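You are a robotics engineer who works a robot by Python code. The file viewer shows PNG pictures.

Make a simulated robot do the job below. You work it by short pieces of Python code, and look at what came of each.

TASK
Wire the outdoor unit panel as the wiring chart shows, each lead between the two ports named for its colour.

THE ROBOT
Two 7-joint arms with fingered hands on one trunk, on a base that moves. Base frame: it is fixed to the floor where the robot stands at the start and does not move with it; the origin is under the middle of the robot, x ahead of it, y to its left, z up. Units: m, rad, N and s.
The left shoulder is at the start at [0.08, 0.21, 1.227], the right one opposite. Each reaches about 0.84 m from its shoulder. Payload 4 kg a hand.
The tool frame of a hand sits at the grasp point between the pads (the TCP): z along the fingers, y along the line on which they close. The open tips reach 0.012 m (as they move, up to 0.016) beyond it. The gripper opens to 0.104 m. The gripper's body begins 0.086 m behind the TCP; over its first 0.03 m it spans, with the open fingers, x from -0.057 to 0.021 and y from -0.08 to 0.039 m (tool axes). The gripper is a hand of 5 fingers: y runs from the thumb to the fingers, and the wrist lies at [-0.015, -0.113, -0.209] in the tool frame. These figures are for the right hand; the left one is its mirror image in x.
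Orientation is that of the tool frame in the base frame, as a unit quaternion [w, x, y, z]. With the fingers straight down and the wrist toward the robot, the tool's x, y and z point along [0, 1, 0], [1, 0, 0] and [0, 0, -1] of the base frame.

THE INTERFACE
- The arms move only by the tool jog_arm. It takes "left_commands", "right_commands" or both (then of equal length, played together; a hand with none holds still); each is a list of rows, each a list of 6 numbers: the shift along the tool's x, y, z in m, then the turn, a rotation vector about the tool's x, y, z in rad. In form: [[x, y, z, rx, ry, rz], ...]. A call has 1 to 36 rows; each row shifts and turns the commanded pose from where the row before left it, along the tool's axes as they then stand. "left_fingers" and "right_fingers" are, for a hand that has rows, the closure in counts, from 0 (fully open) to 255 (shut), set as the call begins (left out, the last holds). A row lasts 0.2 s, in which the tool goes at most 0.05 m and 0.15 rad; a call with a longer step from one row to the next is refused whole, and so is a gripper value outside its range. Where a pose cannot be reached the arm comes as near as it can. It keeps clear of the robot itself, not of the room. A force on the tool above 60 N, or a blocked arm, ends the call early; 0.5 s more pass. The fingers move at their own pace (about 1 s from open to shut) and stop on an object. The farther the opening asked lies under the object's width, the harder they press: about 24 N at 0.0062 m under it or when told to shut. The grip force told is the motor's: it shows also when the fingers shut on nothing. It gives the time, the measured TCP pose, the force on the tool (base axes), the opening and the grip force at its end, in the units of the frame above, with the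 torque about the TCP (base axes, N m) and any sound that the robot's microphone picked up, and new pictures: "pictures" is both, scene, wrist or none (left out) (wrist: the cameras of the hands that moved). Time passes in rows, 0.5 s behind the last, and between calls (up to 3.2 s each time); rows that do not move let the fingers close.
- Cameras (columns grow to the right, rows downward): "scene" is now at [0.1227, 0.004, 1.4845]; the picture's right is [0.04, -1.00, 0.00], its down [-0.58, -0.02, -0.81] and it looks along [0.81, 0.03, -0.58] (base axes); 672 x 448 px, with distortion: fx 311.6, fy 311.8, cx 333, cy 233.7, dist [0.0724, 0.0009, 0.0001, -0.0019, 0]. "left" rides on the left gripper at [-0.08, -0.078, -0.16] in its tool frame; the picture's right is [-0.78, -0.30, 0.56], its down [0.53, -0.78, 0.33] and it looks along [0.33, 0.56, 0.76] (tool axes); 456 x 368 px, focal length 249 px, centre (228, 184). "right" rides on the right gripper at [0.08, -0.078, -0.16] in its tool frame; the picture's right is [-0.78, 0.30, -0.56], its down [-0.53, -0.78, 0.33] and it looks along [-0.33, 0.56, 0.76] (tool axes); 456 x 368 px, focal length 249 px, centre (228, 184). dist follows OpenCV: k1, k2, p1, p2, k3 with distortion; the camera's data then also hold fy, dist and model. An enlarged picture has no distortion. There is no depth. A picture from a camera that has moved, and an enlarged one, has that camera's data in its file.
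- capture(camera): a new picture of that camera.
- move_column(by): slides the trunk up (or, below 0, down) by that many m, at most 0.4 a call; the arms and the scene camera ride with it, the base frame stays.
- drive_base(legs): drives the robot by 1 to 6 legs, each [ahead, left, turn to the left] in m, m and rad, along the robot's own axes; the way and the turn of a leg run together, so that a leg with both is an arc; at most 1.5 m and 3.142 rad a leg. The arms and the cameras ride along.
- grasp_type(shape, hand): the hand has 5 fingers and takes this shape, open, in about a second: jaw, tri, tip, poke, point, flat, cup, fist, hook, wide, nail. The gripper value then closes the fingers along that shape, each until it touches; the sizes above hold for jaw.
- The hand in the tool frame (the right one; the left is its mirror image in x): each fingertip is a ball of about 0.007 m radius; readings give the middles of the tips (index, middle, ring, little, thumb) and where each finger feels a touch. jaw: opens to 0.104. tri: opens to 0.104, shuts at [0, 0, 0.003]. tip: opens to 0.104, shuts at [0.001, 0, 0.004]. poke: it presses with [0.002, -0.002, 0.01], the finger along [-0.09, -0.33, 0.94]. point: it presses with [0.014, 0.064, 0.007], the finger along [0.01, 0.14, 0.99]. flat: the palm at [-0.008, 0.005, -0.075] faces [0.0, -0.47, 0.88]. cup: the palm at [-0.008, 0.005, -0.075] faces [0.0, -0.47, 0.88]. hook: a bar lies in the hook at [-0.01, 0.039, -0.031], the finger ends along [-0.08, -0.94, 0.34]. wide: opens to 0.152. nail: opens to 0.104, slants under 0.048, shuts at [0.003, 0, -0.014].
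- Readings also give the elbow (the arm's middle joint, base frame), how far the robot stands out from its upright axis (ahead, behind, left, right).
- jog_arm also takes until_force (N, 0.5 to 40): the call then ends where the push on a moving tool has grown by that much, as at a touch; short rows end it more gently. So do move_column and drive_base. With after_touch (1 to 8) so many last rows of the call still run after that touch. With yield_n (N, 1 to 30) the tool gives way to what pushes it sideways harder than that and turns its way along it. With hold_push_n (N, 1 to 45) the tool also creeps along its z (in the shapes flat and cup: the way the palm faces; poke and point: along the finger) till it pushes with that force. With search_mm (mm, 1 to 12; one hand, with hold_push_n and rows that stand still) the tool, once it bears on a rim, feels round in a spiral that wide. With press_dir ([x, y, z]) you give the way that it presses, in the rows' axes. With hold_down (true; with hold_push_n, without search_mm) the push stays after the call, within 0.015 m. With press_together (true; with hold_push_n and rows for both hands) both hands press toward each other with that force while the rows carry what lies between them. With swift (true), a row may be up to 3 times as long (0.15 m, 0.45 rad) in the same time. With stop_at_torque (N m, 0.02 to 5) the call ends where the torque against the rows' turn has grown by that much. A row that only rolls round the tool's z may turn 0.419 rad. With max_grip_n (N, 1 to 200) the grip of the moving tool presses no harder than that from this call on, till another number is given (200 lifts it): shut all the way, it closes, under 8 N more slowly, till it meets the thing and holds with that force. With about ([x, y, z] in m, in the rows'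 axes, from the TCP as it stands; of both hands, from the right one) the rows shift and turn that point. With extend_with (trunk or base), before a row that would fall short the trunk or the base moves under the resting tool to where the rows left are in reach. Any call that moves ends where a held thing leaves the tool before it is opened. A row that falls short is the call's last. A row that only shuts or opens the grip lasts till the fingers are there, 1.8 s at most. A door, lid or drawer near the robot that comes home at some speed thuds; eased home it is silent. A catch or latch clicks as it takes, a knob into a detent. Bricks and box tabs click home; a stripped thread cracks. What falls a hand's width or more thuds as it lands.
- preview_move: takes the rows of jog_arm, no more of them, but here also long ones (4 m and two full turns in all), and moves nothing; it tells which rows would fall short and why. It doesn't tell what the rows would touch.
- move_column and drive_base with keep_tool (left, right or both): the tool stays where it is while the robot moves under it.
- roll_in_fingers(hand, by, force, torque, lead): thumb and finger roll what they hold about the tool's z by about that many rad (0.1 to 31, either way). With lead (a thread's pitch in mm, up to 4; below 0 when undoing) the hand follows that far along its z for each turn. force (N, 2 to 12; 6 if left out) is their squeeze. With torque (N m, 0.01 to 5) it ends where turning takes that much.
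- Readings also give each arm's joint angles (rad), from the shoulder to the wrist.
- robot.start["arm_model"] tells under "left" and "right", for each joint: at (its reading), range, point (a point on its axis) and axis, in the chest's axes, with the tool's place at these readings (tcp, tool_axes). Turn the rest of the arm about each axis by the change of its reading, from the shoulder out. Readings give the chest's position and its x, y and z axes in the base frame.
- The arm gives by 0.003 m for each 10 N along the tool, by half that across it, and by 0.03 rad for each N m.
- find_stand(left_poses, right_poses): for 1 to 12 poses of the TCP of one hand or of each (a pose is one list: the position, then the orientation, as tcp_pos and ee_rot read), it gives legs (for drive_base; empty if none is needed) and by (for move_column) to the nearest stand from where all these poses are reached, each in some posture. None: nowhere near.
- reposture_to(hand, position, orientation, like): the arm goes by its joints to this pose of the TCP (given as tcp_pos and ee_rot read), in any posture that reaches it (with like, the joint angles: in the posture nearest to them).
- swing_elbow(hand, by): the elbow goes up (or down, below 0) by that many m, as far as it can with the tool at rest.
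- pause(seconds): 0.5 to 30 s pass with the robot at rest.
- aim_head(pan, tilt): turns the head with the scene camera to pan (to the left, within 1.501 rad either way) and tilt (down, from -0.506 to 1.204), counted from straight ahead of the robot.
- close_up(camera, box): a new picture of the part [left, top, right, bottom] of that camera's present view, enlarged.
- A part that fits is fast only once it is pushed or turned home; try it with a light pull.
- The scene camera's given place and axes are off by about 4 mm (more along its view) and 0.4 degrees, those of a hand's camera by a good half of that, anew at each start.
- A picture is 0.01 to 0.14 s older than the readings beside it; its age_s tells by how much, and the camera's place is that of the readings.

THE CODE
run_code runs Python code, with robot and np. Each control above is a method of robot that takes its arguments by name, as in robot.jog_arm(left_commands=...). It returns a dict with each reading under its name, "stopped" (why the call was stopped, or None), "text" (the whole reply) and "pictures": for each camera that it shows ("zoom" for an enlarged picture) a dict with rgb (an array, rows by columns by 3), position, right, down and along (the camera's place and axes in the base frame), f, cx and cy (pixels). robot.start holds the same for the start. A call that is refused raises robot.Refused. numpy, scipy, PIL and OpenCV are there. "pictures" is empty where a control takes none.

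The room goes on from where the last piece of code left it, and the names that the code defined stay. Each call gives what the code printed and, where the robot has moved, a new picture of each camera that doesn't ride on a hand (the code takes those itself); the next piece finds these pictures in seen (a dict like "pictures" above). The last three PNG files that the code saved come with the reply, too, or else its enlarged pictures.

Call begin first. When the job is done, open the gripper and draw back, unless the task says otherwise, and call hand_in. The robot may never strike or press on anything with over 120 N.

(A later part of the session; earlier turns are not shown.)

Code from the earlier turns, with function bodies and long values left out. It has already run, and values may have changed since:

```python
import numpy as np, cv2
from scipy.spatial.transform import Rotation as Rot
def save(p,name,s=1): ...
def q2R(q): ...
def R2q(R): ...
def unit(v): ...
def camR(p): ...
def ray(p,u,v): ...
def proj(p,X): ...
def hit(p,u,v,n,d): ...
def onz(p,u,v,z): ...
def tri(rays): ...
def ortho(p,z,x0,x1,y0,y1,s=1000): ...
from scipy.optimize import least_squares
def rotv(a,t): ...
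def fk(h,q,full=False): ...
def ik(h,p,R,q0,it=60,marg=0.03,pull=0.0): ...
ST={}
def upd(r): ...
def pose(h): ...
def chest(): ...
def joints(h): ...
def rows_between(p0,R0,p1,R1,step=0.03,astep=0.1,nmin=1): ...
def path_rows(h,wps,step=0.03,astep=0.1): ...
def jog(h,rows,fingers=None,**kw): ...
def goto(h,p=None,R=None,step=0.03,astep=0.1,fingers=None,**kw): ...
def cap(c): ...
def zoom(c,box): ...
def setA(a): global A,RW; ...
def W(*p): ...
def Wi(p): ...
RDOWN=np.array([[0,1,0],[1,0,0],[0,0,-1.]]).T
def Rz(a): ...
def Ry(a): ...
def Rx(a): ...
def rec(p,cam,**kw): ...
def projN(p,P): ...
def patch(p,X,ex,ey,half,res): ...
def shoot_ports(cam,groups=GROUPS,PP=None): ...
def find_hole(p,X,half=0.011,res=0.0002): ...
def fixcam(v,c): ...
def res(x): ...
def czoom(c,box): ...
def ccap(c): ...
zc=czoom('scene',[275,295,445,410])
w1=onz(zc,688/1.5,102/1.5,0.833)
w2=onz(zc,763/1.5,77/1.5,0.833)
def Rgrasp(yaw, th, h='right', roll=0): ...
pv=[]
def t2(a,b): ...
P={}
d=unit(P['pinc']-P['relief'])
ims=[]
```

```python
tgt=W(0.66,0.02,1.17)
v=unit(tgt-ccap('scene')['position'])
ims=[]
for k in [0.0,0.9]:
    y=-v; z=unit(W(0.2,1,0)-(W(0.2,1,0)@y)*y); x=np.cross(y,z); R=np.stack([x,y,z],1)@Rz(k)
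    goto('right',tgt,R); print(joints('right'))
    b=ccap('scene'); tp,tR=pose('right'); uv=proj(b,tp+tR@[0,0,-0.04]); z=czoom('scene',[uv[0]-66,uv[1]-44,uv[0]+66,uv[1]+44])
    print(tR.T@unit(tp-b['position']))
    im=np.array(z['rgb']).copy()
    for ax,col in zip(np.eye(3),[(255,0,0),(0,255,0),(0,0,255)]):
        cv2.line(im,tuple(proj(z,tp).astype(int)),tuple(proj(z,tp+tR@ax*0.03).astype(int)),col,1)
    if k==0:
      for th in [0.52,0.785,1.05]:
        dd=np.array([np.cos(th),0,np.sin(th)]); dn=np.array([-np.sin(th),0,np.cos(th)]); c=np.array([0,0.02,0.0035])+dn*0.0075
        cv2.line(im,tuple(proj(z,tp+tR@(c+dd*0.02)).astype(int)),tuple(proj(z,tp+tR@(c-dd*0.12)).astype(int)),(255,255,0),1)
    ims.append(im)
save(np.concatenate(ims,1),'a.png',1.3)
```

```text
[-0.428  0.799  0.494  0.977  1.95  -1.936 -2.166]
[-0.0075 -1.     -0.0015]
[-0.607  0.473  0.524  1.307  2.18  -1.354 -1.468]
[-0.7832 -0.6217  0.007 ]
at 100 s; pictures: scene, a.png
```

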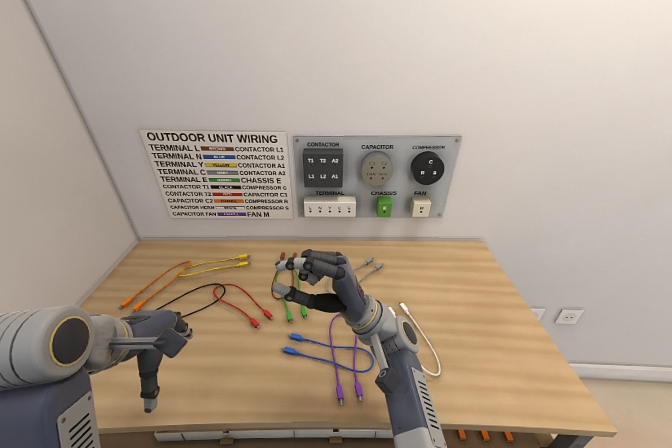

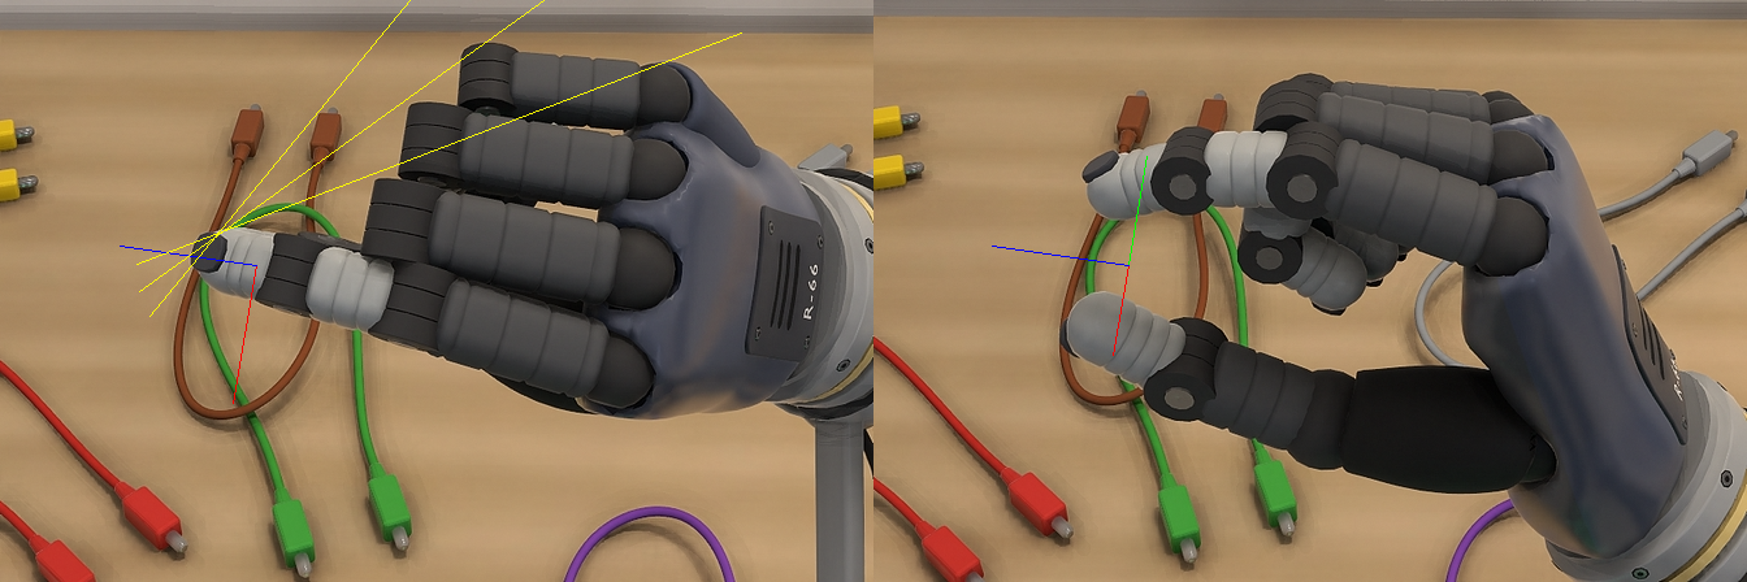

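```python
open('lib3.py','w').write('''
DIM=dict(L=0.026,Wd=0.013,H=0.0105,r=0.0012,pin=0.010,pr=0.0028,rel=0.012,r0=0.004,r1=0.0026)
_s=np.random.RandomState(0).randn(60,3); SPH=_s/np.linalg.norm(_s,axis=1)[:,None]
i_=np.arange(160)+.5; ph=np.arccos(1-2*i_/160); th_=np.pi*(1+5**.5)*i_; SPH=np.stack([np.cos(th_)*np.sin(ph),np.sin(th_)*np.sin(ph),np.cos(ph)],1)
CIR=np.stack([np.zeros(32),np.cos(np.arange(32)*np.pi/16),np.sin(np.arange(32)*np.pi/16)],1)
def parts(D=None):
    D=D or DIM; r=D['r']
    body=np.concatenate([np.array([a*(D['L']/2-r),b*(D['Wd']/2-r),c*(D['H']/2-r)])+SPH*r for a in(-1,1) for b in(-1,1) for c in(-1,1)])
    pin=np.concatenate([[D['L']/2+D['pin']-D['pr'],0,0]+SPH*D['pr'],[D['L']/2-0.001,0,0]+CIR*D['pr']])
    rel=np.concatenate([[-D['L']/2,0,0]+CIR*D['r0'],[-D['L']/2-D['rel'],0,0]+CIR*D['r1']])
    return [body,pin,rel]
def outline(p,c,R,D=None,n=(70,26,20),allp=False):
    Ps=parts(D); hs=[]
    for P in Ps:
        uv=projN(p,c+P@R.T); idx=cv2.convexHull(uv.astype(np.float32),returnPoints=False)[:,0]; hs.append((idx,uv[idx]))
    if allp: return [h[1] for h in hs]
    out=[]
    for k,(idx,uv) in enumerate(hs):
        nx=np.roll(uv,-1,0); L=np.linalg.norm(nx-uv,axis=1); cum=np.r_[0,np.cumsum(L)]; cen=uv.mean(0)
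        for s in (np.arange(n[k])+.5)/n[k]*cum[-1]:
            i=min(np.searchsorted(cum,s)-1,len(uv)-1); f=(s-cum[i])/L[i]; q=uv[i]*(1-f)+nx[i]*f
            if any(cv2.pointPolygonTest(hs[j][1].astype(np.float32),(float(q[0]),float(q[1])),True)>-2 for j in range(3) if j!=k): continue
            i2=idx[(i+1)%len(uv)]; X=Ps[k][idx[i]]*(1-f)+Ps[k][i2]*f
            t=(nx[i]-uv[i])/L[i]; nr=np.array([t[1],-t[0]])
            if nr@(q-cen)<0: nr=-nr
            if k==2 and X[0]<-(D or DIM)['L']/2-(D or DIM)['rel']+0.001: continue
            out.append((k,idx[i],i2,f,q,nr,X))
    return out
def chroma(p):
    im=cv2.GaussianBlur(np.array(p['rgb']).astype(np.float32),(0,0),0.7)+4
    s=im.sum(2); return np.stack([(im[...,0]-im[...,2])/s,1.6*(im[...,0]+im[...,2]-2*im[...,1])/s,0.035*np.log(s)],-1).astype(np.float32)
def edges(p,c,R,S,D=None,mask=None):
    if 'chr' not in p: p['chr']=chroma(p)
    o=outline(p,c,R,D); pxmm=p['f']/np.linalg.norm(c-p['position'])*0.001
    Sp=max(3,int(S*pxmm)); w=max(2,int(round(0.5*pxmm))); ss=np.arange(-Sp-w,Sp+w+1)
    q=np.array([e[4] for e in o]); nr=np.array([e[5] for e in o])
    uv=(q[:,None]+ss[None,:,None]*nr[:,None]-0.5).astype(np.float32)
    pr=cv2.remap(p['chr'],uv[...,0],uv[...,1],cv2.INTER_LINEAR,borderMode=cv2.BORDER_REPLICATE)
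    ker=np.r_[np.arange(1,w+1),0,-np.arange(w,0,-1)].astype(float); ker/=ker[:w].sum()
    g=np.stack([(pr[:,i:i+2*w+1]*ker[None,:,None]).sum(1) for i in range(2*Sp+1)],1); g=np.linalg.norm(g,axis=2)
    gw=np.minimum(g,0.12+0.1*g)*np.exp(-0.5*(np.arange(-Sp,Sp+1)/(1.3*Sp))**2)
    res=[]; H,Wd=p['rgb'].shape[:2]
    for e,gi,gg in zip(o,g,gw):
        j=gg.argmax()
        if j==0 or j==2*Sp or gi[j]<0.02: continue
        den=gi[j-1]-2*gi[j]+gi[j+1]; dj=np.clip(0.5*(gi[j-1]-gi[j+1])/den,-1,1) if den<0 else 0
        t=e[4]+e[5]*(j-Sp+dj)
        if not(2<t[0]<Wd-2 and 2<t[1]<H-2): continue
        if mask is not None and (mask[int(t[1]),int(t[0])] or mask[int(np.clip(e[4][1],0,H-1)),int(np.clip(e[4][0],0,Wd-1))]): continue
        res.append((e,t,min(1,gi[j]/0.06)/pxmm))
    return res,len(o)
def fitplug(ps,c0,R0,sig,Ss=(3,2.5,2,1.5,1,0.7,0.6),masks=None):
    # sig: prior sigmas, shift along plug x,y,z (m) and turn about plug x,y,z (rad)
    sig=np.array(sig,float); x=np.zeros(6); masks=masks or [None]*len(ps)
    pose_=lambda x:(c0+R0@x[:3],R0@Rot.from_rotvec(x[3:]).as_matrix())
    for S in Ss:
        c,R=pose_(x); E=[];tot=0
        for p,m in zip(ps,masks):
            r,n=edges(p,c,R,S,mask=m); tot+=n
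            if r: E.append((p,np.array([e[6] for e,t,w in r]),np.array([e[5] for e,t,w in r]),np.array([t for e,t,w in r]),np.array([w for e,t,w in r])))
        def rs(x):
            c,R=pose_(x); return np.concatenate([((projN(p,c+X@R.T)-t)*nr).sum(1)*w for p,X,nr,t,w in E])
        sc=max(0.15,S*0.25)
        def f(x):
            r=rs(x)/sc; return np.r_[np.sign(r)*np.sqrt(np.log1p(r*r))*0.5,x/sig]
        x=least_squares(f,x,x_scale=[.001]*3+[.05]*3).x
    r=rs(x); c,R=pose_(x)
    return c,R,float((np.abs(r)<0.3).sum()/tot)
def overlay(p,c,R,col=(255,0,255),im=None,s=1):
    if im is None: im=cv2.resize(np.array(p['rgb']).astype(np.uint8),None,fx=s,fy=s,interpolation=cv2.INTER_CUBIC)
    for h in outline(p,c,R,allp=True): cv2.polylines(im,[((h*s-0.5)*16).round().astype(np.int32)],True,col,1,cv2.LINE_AA,4)
    return im
def ypr(R):
    B=RW.T@R; return np.array([np.arctan2(B[1,0],B[0,0]),np.arcsin(B[2,0]),np.arctan2(B[2,1],B[2,2])])
''')
exec(open('lib3.py').read())
ims=[None,None]; fits=[]
for pc in [P['pinc'],P['pinc2']]:
    c0=W(pc-d*0.0205); c0[2]=0.83
    c,R,q=fitplug(pv,c0,RW@Rz(0.36),[.003]*3+[.2]*3); print(Wi(c),ypr(R),q); fits.append((c,R))
# fit the sizes as well
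names=['L','Wd','H','r','pin','pr','rel','r0','r1']
for it in range(4):
    E=[(i,p,edges(p,c,R,0.9)[0]) for i,(c,R) in enumerate(fits) for p in pv]
    def f(x):
        D=dict(zip(names,x[:9])); Ps=parts(D); out=[]
        for i,p,r in E:
            c,R=fits[i]; y=x[9+6*i:15+6*i]; c=c+y[:3]; R=R@Rot.from_rotvec(y[3:]).as_matrix()
            X=np.array([Ps[e[0]][e[1]]*(1-e[3])+Ps[e[0]][e[2]]*e[3] for e,t,w in r])
            out.append(((projN(p,c+X@R.T)-np.array([t for e,t,w in r]))*np.array([e[5] for e,t,w in r])).sum(1)*np.array([w for e,t,w in r])/0.1)
        return np.r_[np.concatenate(out),(x[:9]-[DIM[k] for k in names])/0.001,x[12:15]/0.03,x[18:21]/0.03]
    x=least_squares(f,np.r_[[DIM[k] for k in names],np.zeros(12)],loss='soft_l1',x_scale=0.001).x
    DIM.update(dict(zip(names,x[:9]))); fits=[(c+x[9+6*i:12+6*i],R@Rot.from_rotvec(x[12+6*i:15+6*i]).as_matrix()) for i,(c,R) in enumerate(fits)]
print({k:round(v*1000,2) for k,v in DIM.items()},[(Wi(c),ypr(R)) for c,R in fits])
for c,R in fits: ims=[overlay(p,c,R,im=im,s=2) for p,im in zip(pv,ims)]
save(np.concatenate(ims,1),'a.png')
```

```text
[ 0.8954 -0.2118  0.8364] [ 0.3203 -0.1893 -0.2326] 0.7784810126582279
[ 0.9104 -0.2486  0.8338] [ 0.328  -0.1188 -0.2412] 0.8364779874213837
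{'L': np.float64(25.89), 'Wd': np.float64(12.39), 'H': np.float64(11.88), 'r': np.float64(2.56), 'pin': np.float64(9.18), 'pr': np.float64(2.63), 'rel': np.float64(12.06), 'r0': np.float64(3.88), 'r1': np.float64(2.31)} [(array([ 0.8949, -0.2119,  0.8367]), array([ 0.3561, -0.0756, -0.1012])), (array([ 0.9105, -0.2486,  0.8339]), array([ 0.3686, -0.0293, -0.0506]))]
at 100 s; pictures: a.png
```

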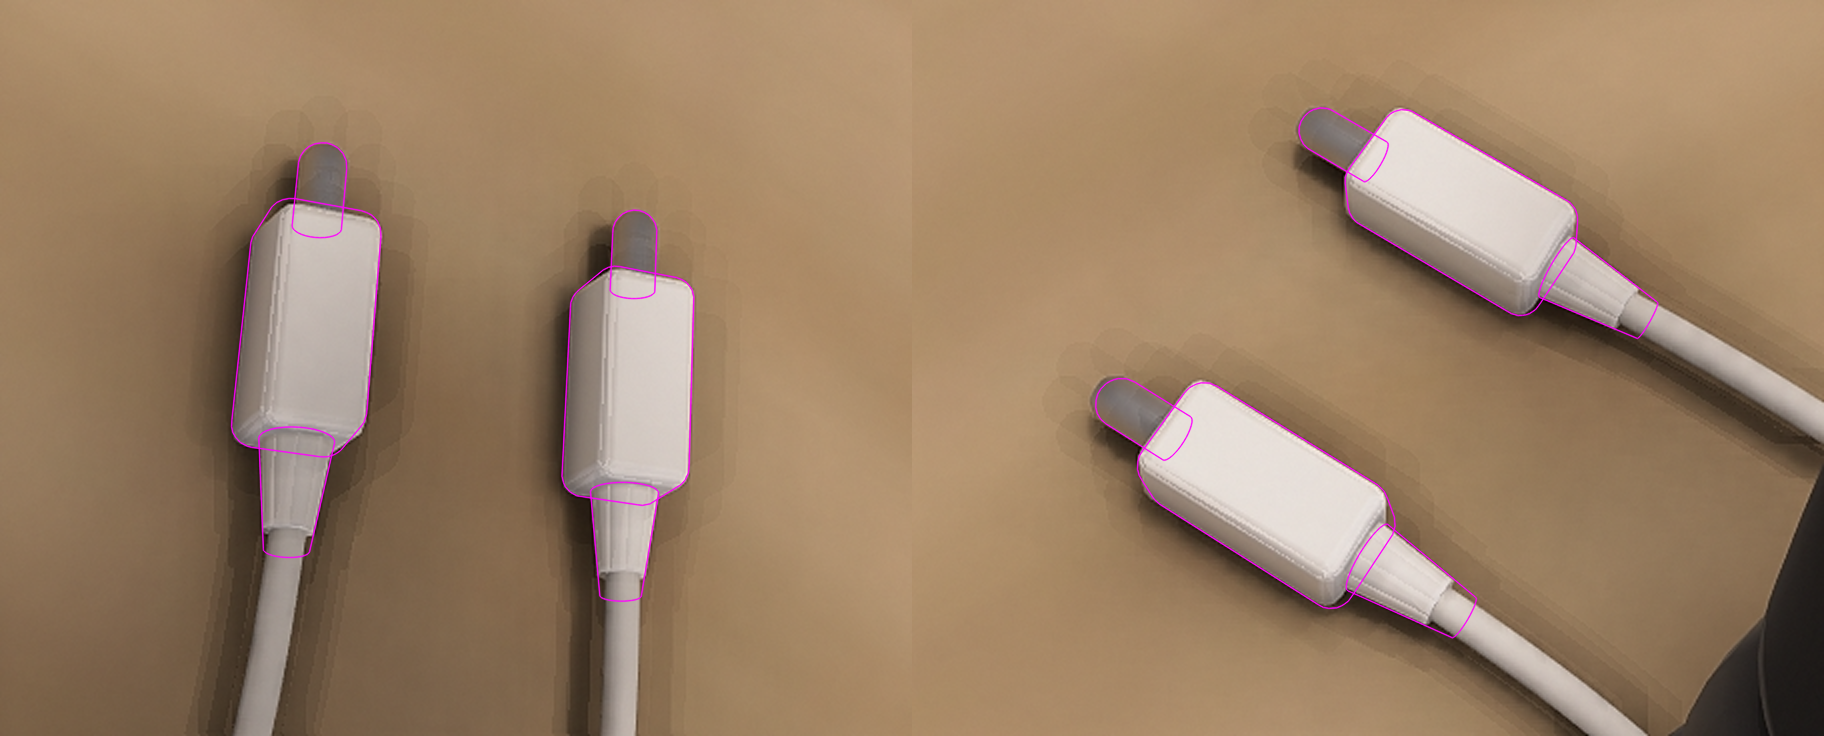

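```python
DIM.update(L=0.026,Wd=0.012,H=0.012,r=0.0018,pin=0.009,pr=0.0027,rel=0.010,r0=0.0039,r1=0.0026)
for i in range(2):
    c,R,q=fitplug(pv+[zc],fits[i][0],RW@Rz(0.36),[.003]*3+[.01,.01,.2],Ss=(2,1.5,1,1,0.7)); print(Wi(c),ypr(R),q); fits[i]=(c,R)
TH=0.58
goto('right',W(0.8,-0.2,1.05),RW@Ry(-0.3)@RDOWN)
goto('right',W(0.88,-0.36,0.9),Rgrasp(0.36,TH))
goto('right',W(0.88,-0.36,0.85),Rgrasp(0.36,TH))
r=goto('right',W(0.88,-0.36,0.815),Rgrasp(0.36,TH),step=0.001,until_force=2.0)
print(r['text'])
```

```text
[ 0.8959 -0.2124  0.8339] [ 0.3788 -0.0027 -0.0089] 0.45374449339207046
[ 0.9124 -0.2499  0.8295] [ 0.3808 -0.001  -0.0034] 0.5877192982456141
STOPPED: stopped in row 19 (right hand): the force on the tool changed by as much as was asked; the commanded pose now lies on the row's line, as far along as the tool got
clock: 112.5
left_tcp_pos: [0.5775, 0.3141, 1.0138]
left_ee_rot: [-0.001, 0.642, 0.767, -0.001]
left_wrist_force: [0.3, -0.2, 0.4]
left_torque: [-0.01, 0.01, -0.03]
left_gripper_width: 0.1038
left_gripper_force: 0.1
left_shape: jaw
left_fingertips: [[-0.006, 0.0581, 0.0032], [0.0113, 0.0589, 0.0038], [0.0289, 0.0602, -0.0007], [0.0437, 0.0562, -0.0194], [-0.0002, -0.0592, 0.0027]]
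left_joint angles: [0.319, 0.459, -0.054, 2.194, 0.201, -2.014, -0.117]
left_elbow: [0.3484, 0.2597, 0.9482]
right_tcp_pos: [0.9287, -0.1977, 0.8329]
right_ee_rot: [-0.075, 0.925, 0.251, 0.276]
right_wrist_force: [0.6, 0.1, 0.4]
right_torque: [-0.01, -0.02, 0.03]
right_gripper_width: 0.0223
right_gripper_force: 0.1
right_shape: tip
right_fingertips: [[-0.0003, 0.0195, 0.0037], [-0.0088, -0.0033, -0.0473], [-0.0249, -0.0081, -0.0547], [-0.0375, -0.0073, -0.0617], [0.0002, -0.0194, 0.0036]]
right_joint angles: [-0.29, 0.639, 0.679, 1.066, -0.686, -0.792, 1.244]
right_elbow: [0.4629, -0.1209, 0.9773]
right joints allow a turn about the tool's z of: [1.396, -2.443]
trunk travel left (down, up): [-0.602, 0.238]
robot x, y, heading: [0.207, -0.0134, 0.179]
stands out: [0.702, 0.27, 0.321, 0.368]
chest position: [0.2078, -0.0147, 1.2275]
chest axes: [[0.9846, 0.175, -0.0025], [-0.175, 0.9846, -0.0002], [0.0025, 0.0006, 1.0]]
head pan, tilt: [0.0, 0.602]
stopped in row 19 (right hand): the force on the tool changed by as much as was asked; the commanded pose now lies on the row's line, as far along as the tool got
at 112 s; pictures: scene
```

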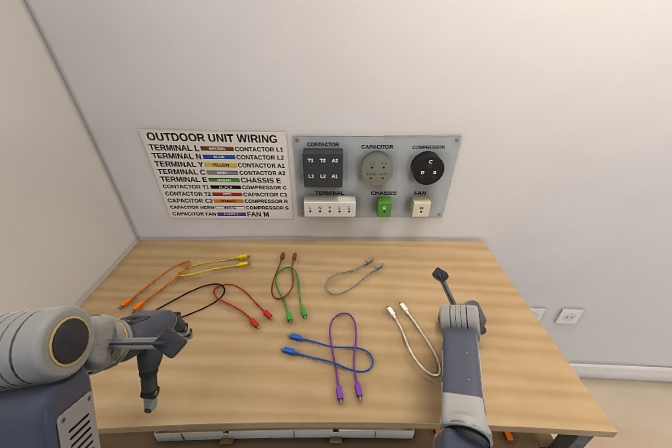

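```python
ZT=0.822; ZP=0.828; ZG=0.8325
def plugzoom(cam,c,half=0.035,b=None):
    b=b or ccap(cam); uv=proj(b,c); H,Wd=b['rgb'].shape[:2]
    hw=max(half*b['f']/np.linalg.norm(c-b['position'])*Wd/H,Wd/12); hh=hw*H/Wd
    uv=np.clip(uv,[hw,hh],[Wd-hw,H-hh])
    return czoom(cam,[uv[0]-hw,uv[1]-hh,uv[0]+hw,uv[1]+hh])
def fmask(p,h='right',rad=0.0092):
    tp,tR=pose(h); ft=np.array(ST[h+'_fingertips']); m=np.zeros(p['rgb'].shape[:2],np.uint8); sg=1 if h=='right' else -1
    for a,b in [(ft[0],ft[0]+[0.002*sg,0.008,-0.03]),(ft[4],ft[4]+[0.002*sg,-0.014,-0.03])]:
        for s in np.linspace(0,1,12):
            X=tp+tR@(a*(1-s)+b*s); uv=proj(p,X); cv2.circle(m,(int(uv[0]),int(uv[1])),int((rad+0.002*s)*p['f']/np.linalg.norm(X-p['position'])),1,-1)
    return m
goto('right',pose('right')[0]+[0,0,0.04])
c=fits[0][0].copy(); c[2]=ZP
goto('right',c+[0,0,0.04],Rgrasp(0.37,TH))
z=plugzoom('right',c); m=fmask(z)
c,R,q=fitplug([z],c,RW@Rz(0.37),[.003,.003,.0002,.01,.01,.2],masks=[m]); print(Wi(c),ypr(R),q)
im=overlay(z,c,R,s=2); im[cv2.resize(m,None,fx=2,fy=2)>0,2]=200; save(im,'a.png')
c2,R2,q=fitplug([z,pv[0],pv[1],zc],c,R,[.003,.003,.003,.2,.2,.2],masks=[m,None,None,None]); print(Wi(c2),ypr(R2),q)
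```

```text
[ 0.8977 -0.214   0.828 ] [ 0.3777  0.0006 -0.0001] 0.6
[ 0.8961 -0.2125  0.833 ] [ 0.3764  0.0014 -0.0495] 0.48220064724919093
at 115 s; pictures: scene, a.png
```

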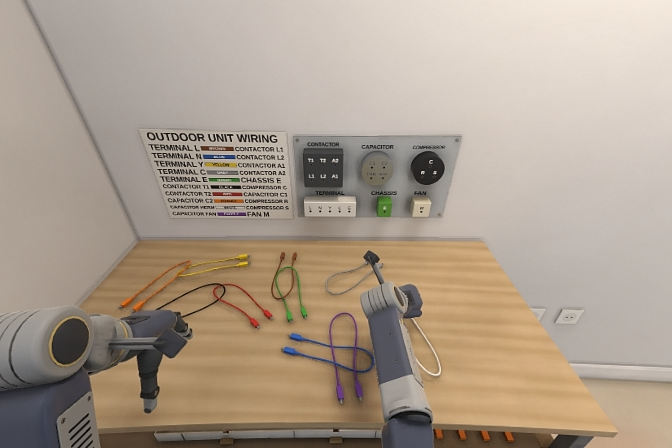

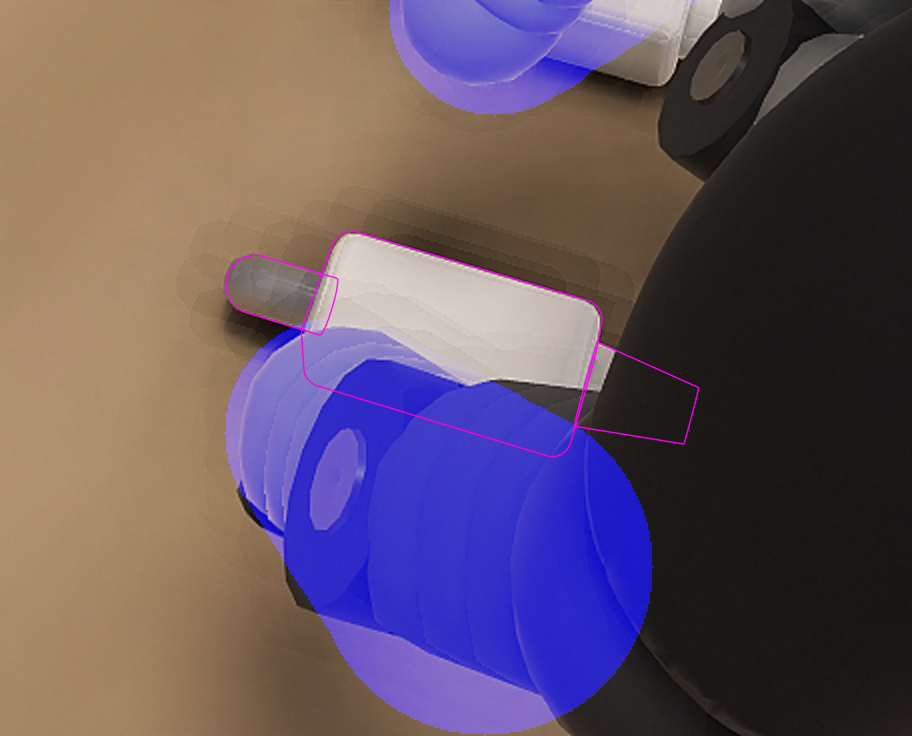

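```python
vs=[z]; ms=[m]
for R,off in [(RW@Rz(1.2)@Ry(-0.3)@RDOWN,(-0.03,-0.04,0.05)),(RW@Rz(0.2)@Ry(-0.4)@RDOWN,(-0.03,-0.06,0.04))]:
    goto('right',c+W(off),R,fingers=60); z_=plugzoom('right',(c+fits[1][0])/2,0.04); vs.append(z_); ms.append(fmask(z_))
ims=[None]*3
for i in range(2):
    c2,R2,q=fitplug((vs if i==0 else vs[1:])+pv,fits[i][0],RW@Rz(0.378),[.003,.003,.003,.2,.2,.2],masks=(ms if i==0 else ms[1:])+[None,None]); print(Wi(c2),ypr(R2),q); fits[i]=(c2,R2)
    ims=[overlay(p,c2,R2,im=im,s=1.5) for p,im in zip(vs,ims)]
save(np.concatenate(ims[1:],1),'a.png')
```

```text
[ 0.8976 -0.2133  0.8295] [0.373  0.009  0.0569] 0.4251968503937008
[ 0.9123 -0.2499  0.8299] [0.3807 0.0015 0.0241] 0.5418060200668896
at 124 s; pictures: scene, a.png
```

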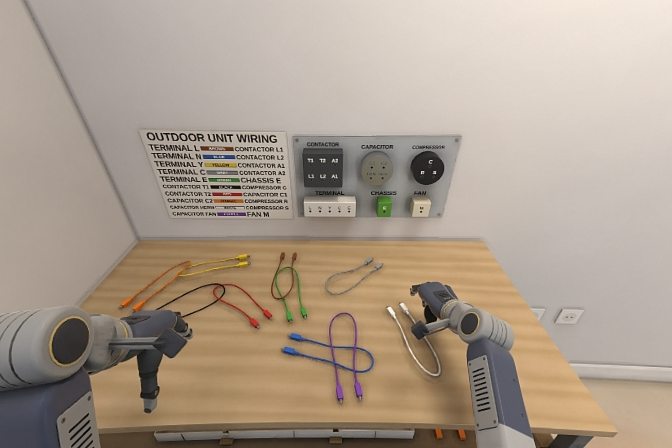

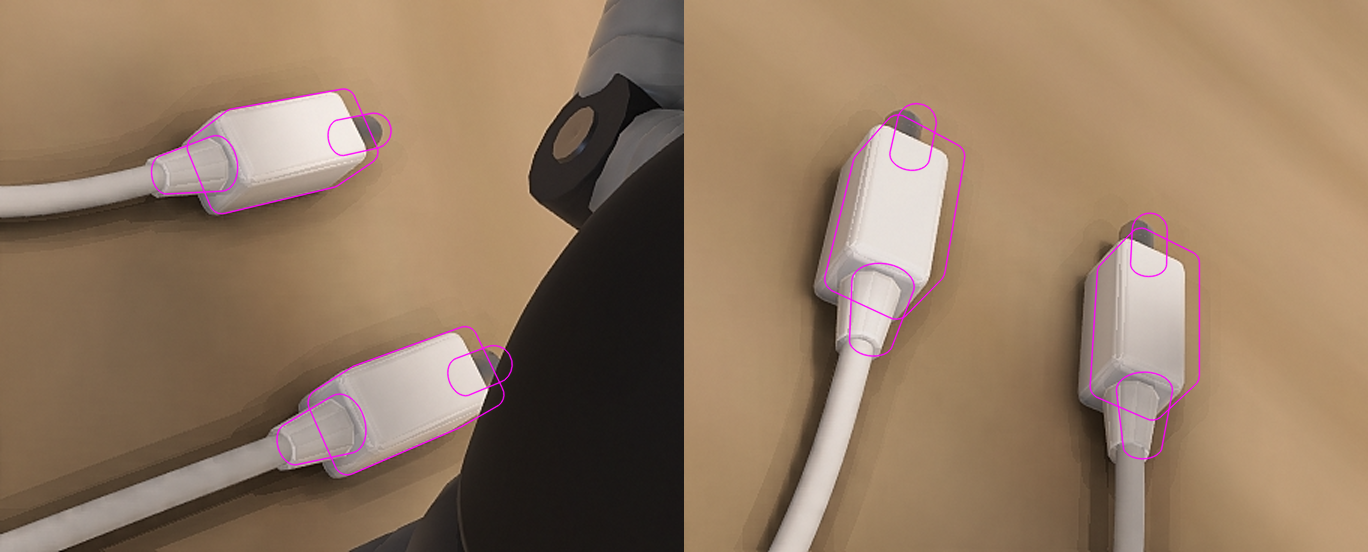

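```python
ZP=0.8285
def gpos(c,R,along=0.0,d=None):
    p=np.array(c,float)-R@[0,0,0.0037]
    if along: p=p+d*along
    p[2]=ZG; return p
R=Rgrasp(0.377,TH); c=W(0.8974,-0.2136,ZP); g=gpos(c,R)
goto('right',g+[0,0,0.05],R,fingers=195)
goto('right',g+[0,0,0.008],R,step=0.015)
r=goto('right',g+[0,0,-0.004],R,step=0.001,until_force=2.0); print(Wi(pose('right')[0]),Wi(g))
z0=plugzoom('right',c)
r=jog('right',[[0]*6]*3,fingers=255); print(r['text'])
z1=plugzoom('right',c)
goto('right',pose('right')[0]+[0,0,0.03],step=0.008)
z2=plugzoom('right',pose('right')[0])
goto('right',pose('right')[0]+[0,0,0.12],step=0.02)
z3=plugzoom('right',pose('right')[0]); print(ST['right_gripper_width'],ST['right_gripper_force'],ST['right_fingertips'])
save(np.concatenate([np.concatenate([z0['rgb'],z1['rgb']],1),np.concatenate([z2['rgb'],z3['rgb']],1)],0),'a.png',1.3)
save(ccap('right'),'b.png',1.5)
```

```text
STOPPED: stopped in row 11 (right hand): the force on the tool changed by as much as was asked; the commanded pose now lies on the row's line, as far along as the tool got
[ 0.8968 -0.2141  0.8335] [ 0.8955 -0.2143  0.8325]
clock: 133.1
left_tcp_pos: [0.5782, 0.3134, 1.0134]
left_ee_rot: [0.0, 0.642, 0.767, -0.001]
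left_wrist_force: [-0.2, 1.2, 0.4]
left_mean force: [0.03, -0.04, 0.09]
left_torque: [-0.01, 0.0, 0.02]
left_gripper_width: 0.1038
left_gripper_force: 0.1
left_shape: jaw
left_fingertips: [[-0.006, 0.0581, 0.0032], [0.0113, 0.0589, 0.0038], [0.0289, 0.0602, -0.0007], [0.0437, 0.0562, -0.0194], [-0.0002, -0.0592, 0.0027]]
left_joint angles: [0.319, 0.461, -0.054, 2.196, 0.201, -2.016, -0.117]
left_elbow: [0.3484, 0.2597, 0.9482]
right_tcp_pos: [0.9208, -0.0511, 0.8337]
right_ee_rot: [-0.077, 0.921, 0.266, 0.273]
right_wrist_force: [0.4, -0.1, 0.8]
right_mean force: [-0.05, -0.02, -0.12]
right_torque: [-0.01, 0.0, 0.03]
right_gripper_width: 0.0089
right_gripper_force: 24.2
right_shape: tip
right_fingertips: [[0.0008, 0.008, 0.0029], [-0.0091, -0.0034, -0.0564], [-0.0251, -0.0066, -0.0638], [-0.0359, -0.0074, -0.0691], [0.0002, -0.0122, 0.002]]
right_touch: [[0.0009, 0.0045, 0.0034], -, -, -, [-0.0001, -0.0078, 0.0025]]
right_joint angles: [-0.503, 0.712, 0.574, 0.922, -0.942, -0.897, 1.649]
right_elbow: [0.4569, -0.0862, 0.9879]
right joints allow a turn about the tool's z of: [1.222, -1.222]
trunk travel left (down, up): [-0.602, 0.238]
robot x, y, heading: [0.207, -0.0134, 0.179]
stands out: [0.715, 0.27, 0.322, 0.297]
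chest position: [0.2075, -0.0148, 1.2263]
chest axes: [[0.9846, 0.175, -0.0026], [-0.175, 0.9846, -0.0005], [0.0025, 0.001, 1.0]]
head pan, tilt: [0.0, 0.602]
0.0074 24.3 [[0.0013, 0.008, 0.0035], [-0.0087, -0.0016, -0.0584], [-0.0249, -0.0036, -0.066], [-0.036, -0.0054, -0.0702], [0.001, -0.0122, 0.0028]]
at 137 s; pictures: scene, a.png, b.png
```

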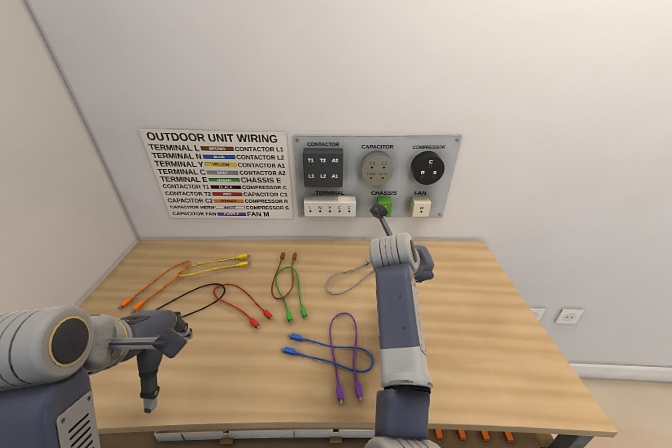

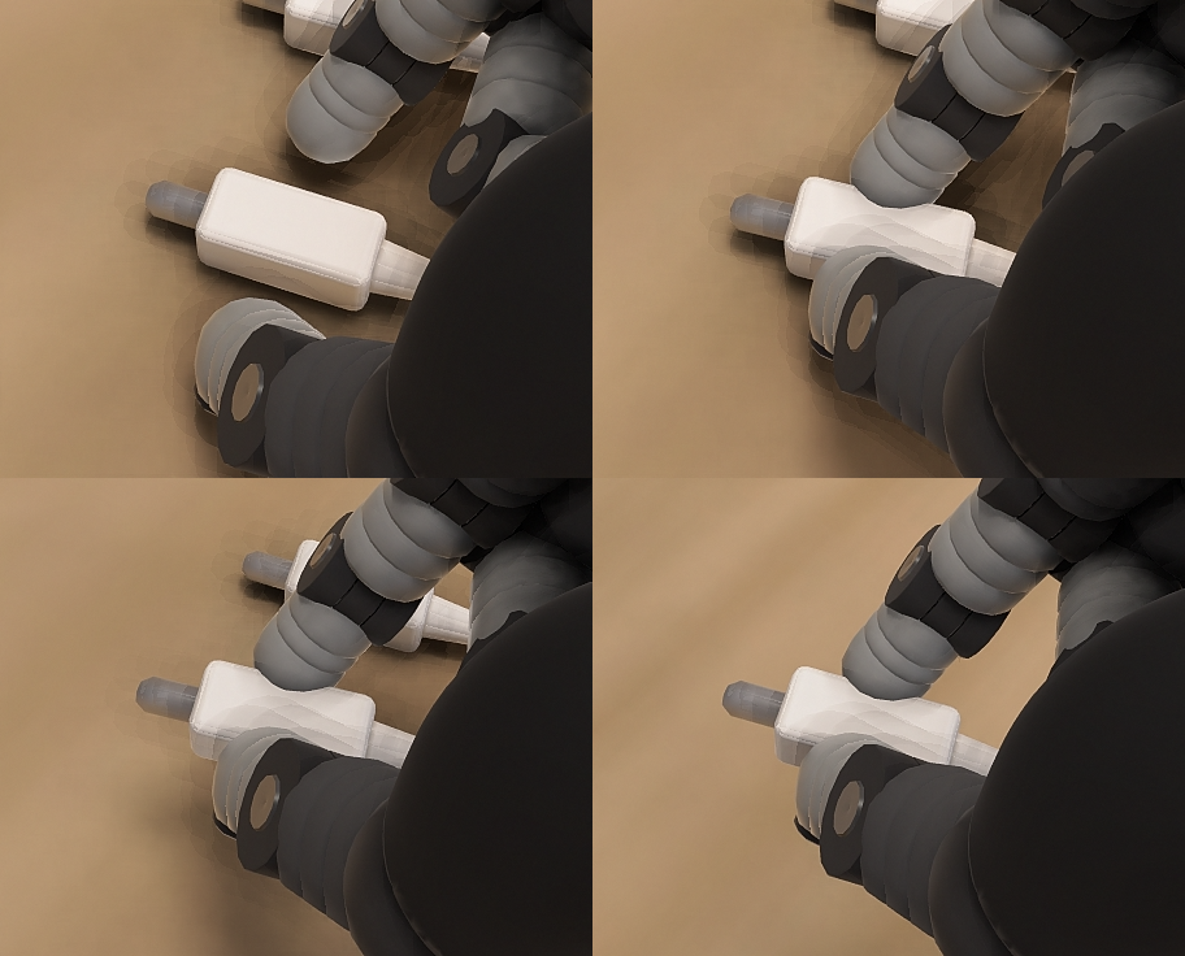

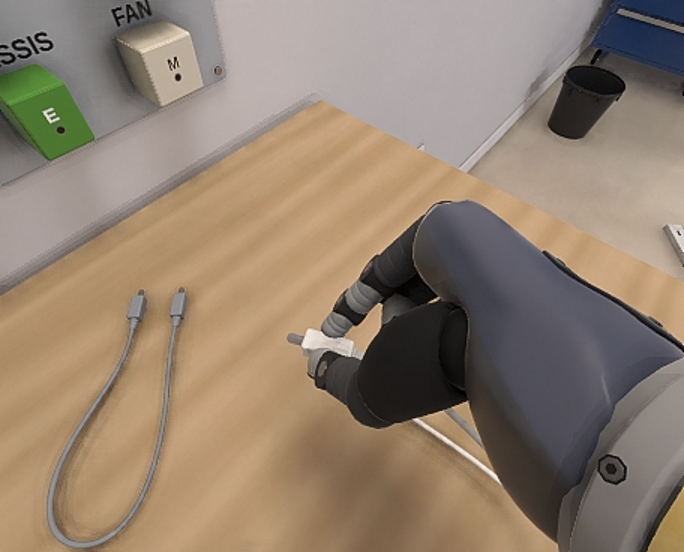

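```python
upd(robot.grasp_type(shape='tip',hand='left'))
goto('left',W(0.72,0.12,0.97),RW@Rz(-1.1)@Ry(-0.55)@RDOWN,fingers=195); print(joints('left'))
bl=ccap('left'); save(bl,'a.png',2)
tp,tR=pose('right'); zl=plugzoom('left',tp); z3=plugzoom('right',tp)
R0=tR@Rgrasp(0,TH).T@RW; c0=tp+tR@[0,-0.002,0.0045]
c,R,q=fitplug([z3],c0,R0,[.002,.001,.002,.03,.2,.1],masks=[fmask(z3)]); print(tR.T@(c-tp),ypr(R),q)
save(np.concatenate([overlay(z3,c,R,s=1.5),overlay(zl,c,R,s=1.5)],1),'b.png')
```

```text
[ 0.363  0.482  0.058  1.506  1.176 -1.676 -1.169]
[-0.0005 -0.0016  0.0053] [ 0.4297  0.0287 -0.0164] 0.3176470588235294
at 142 s; pictures: scene, a.png, b.png
```

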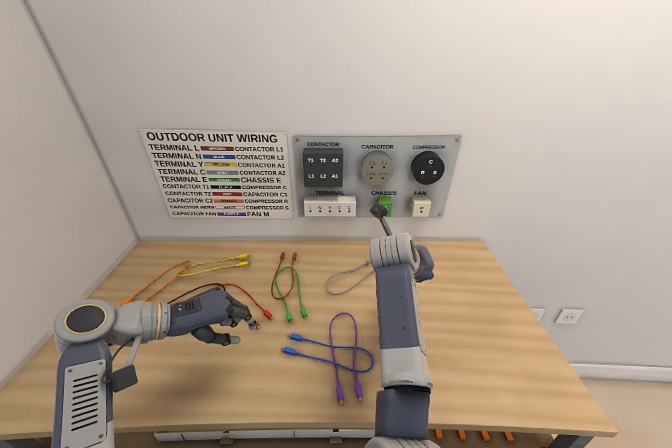

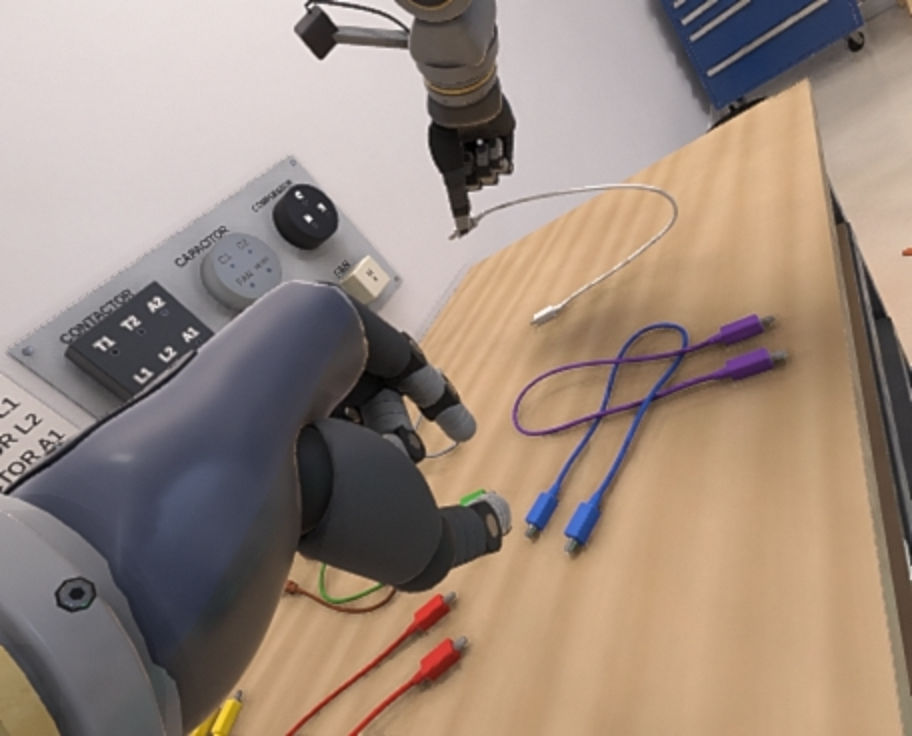

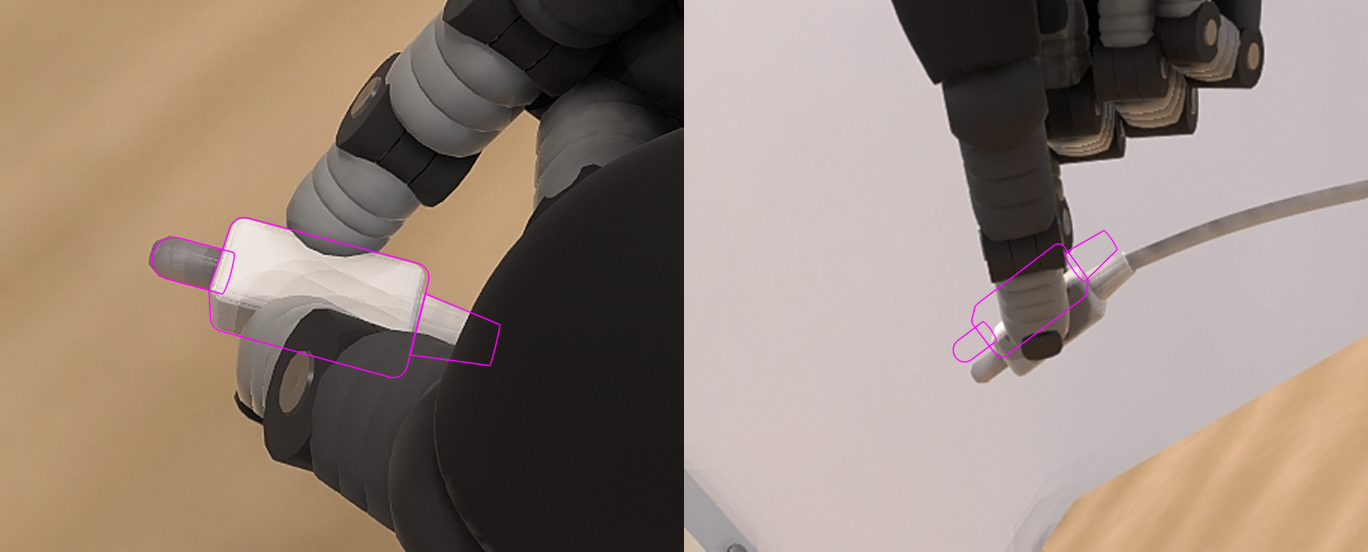

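```python
ims=[]
for zz in [1.08,1.15]:
    p=pose('right')[0].copy(); p[2]=zz
    goto('right',p,step=0.02); upd(robot.pause(seconds=1.0))
    ims.append(cap('left')['rgb'])
save(np.concatenate(ims,1),'a.png',1.6)
```

```text
off target right 0.0048 0
at 147 s; pictures: scene, a.png
```

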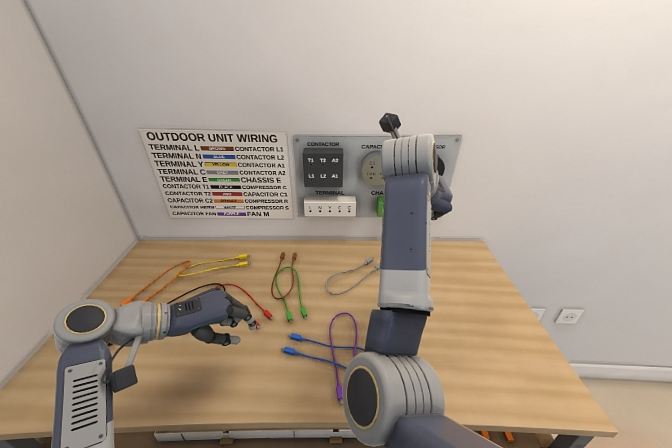

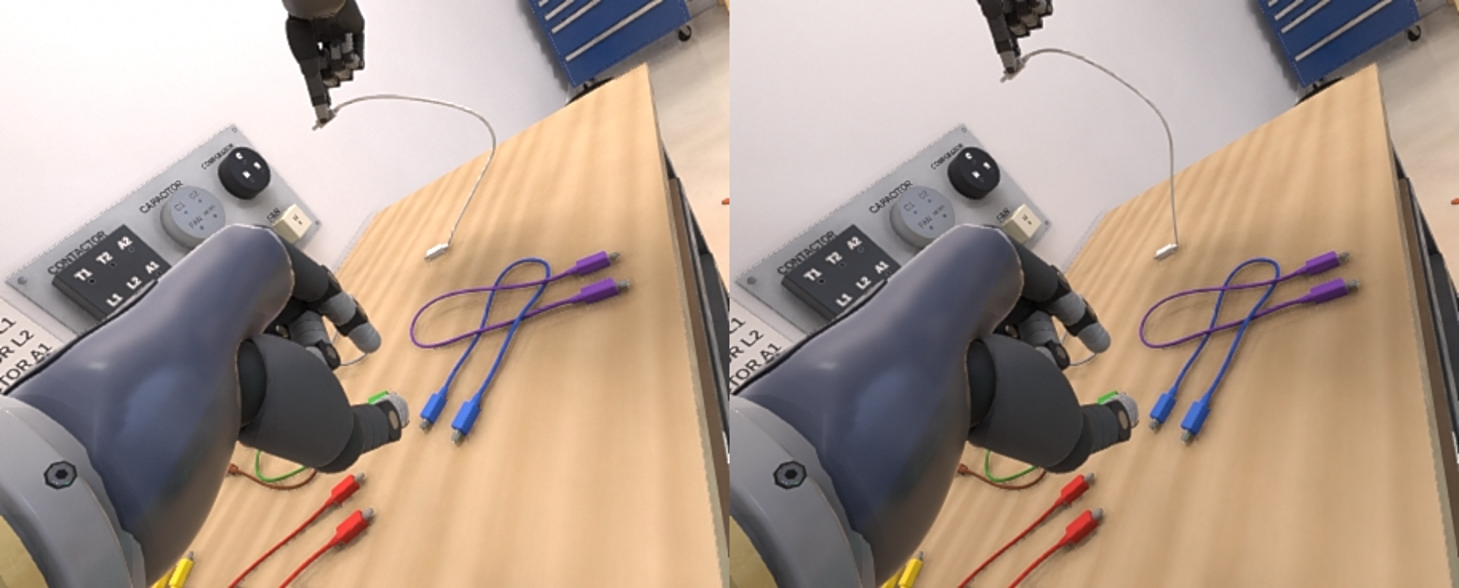

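```python
a=plugzoom('left',fits[1][0],0.05); b=plugzoom('left',pose('right')[0]+W(-0.02,0,0),0.06); z4=plugzoom('right',pose('right')[0])
save(np.concatenate([overlay(a,*fits[1]),b['rgb'],z4['rgb']],1),'a.png',1.3)
r=upd(robot.pause(seconds=1)); print(r['right_wrist_force'],r.get('right_mean force'),r['right_gripper_width'],r['right_fingertips'])
```

```text
[-0.3, -0.3, 0.0] [0.04, -0.31, -0.09] 0.0075 [[0.0013, 0.008, 0.0035], [-0.0087, -0.0016, -0.0584], [-0.0249, -0.0036, -0.066], [-0.036, -0.0054, -0.0702], [0.001, -0.0122, 0.0028]]
at 148 s; pictures: scene, a.png
```

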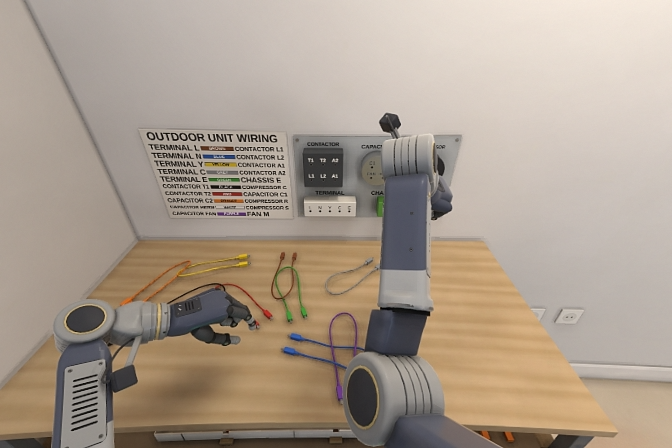

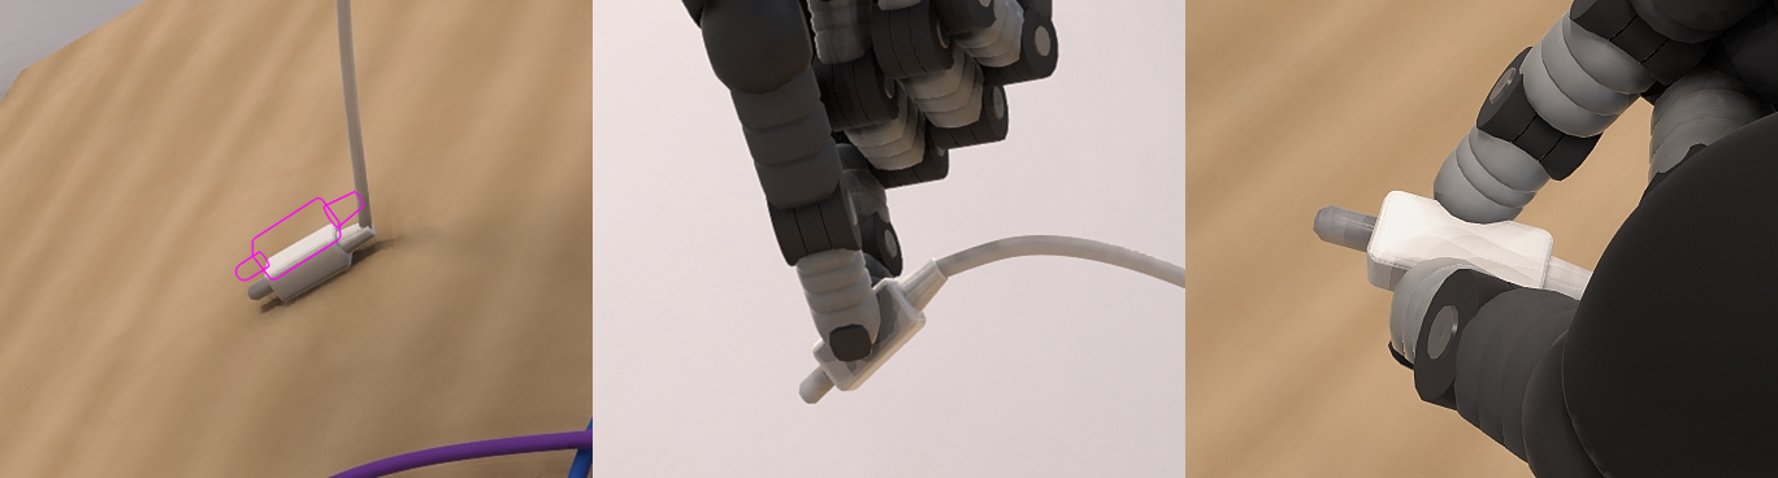

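```python
R=Rgrasp(0.377,TH)
goto('right',g+[0,0,0.02],R,step=0.02)
r=goto('right',g+[0,0,-0.004],R,step=0.0015,until_force=2.0); print(Wi(pose('right')[0]))
jog('right',[[0]*6]*2,fingers=195)
goto('right',pose('right')[0]+[0,0,0.06],step=0.015)
goto('right',W(0.78,-0.36,1.02),RW@Ry(-0.3)@RDOWN)
goto('left',W(0.62,0.3,1.05),RW@Ry(-0.2)@RDOWN)
b=ccap('scene')
for uv in [(100,428),(300,430),(560,433),(610,434),(137,240),(484,240)]: print(uv,Wi(onz(b,*uv,ZT)))
save(czoom('scene',[440,380,640,448]),'a.png')
```

```text
STOPPED: stopped in row 16 (right hand): the force on the tool changed by as much as was asked; the commanded pose now lies on the row's line, as far along as the tool got
[ 0.8954 -0.2145  0.8315]
off target right 0.0046 0.001
(100, 428) [0.6285 0.3854 0.822 ]
(300, 430) [0.6133 0.0081 0.822 ]
(560, 433) [ 0.6187 -0.4843  0.822 ]
(610, 434) [ 0.6219 -0.5742  0.822 ]
(137, 240) [1.2373 0.6332 0.822 ]
(484, 240) [ 1.2428 -0.5993  0.822 ]
at 166 s; pictures: scene, a.png
```

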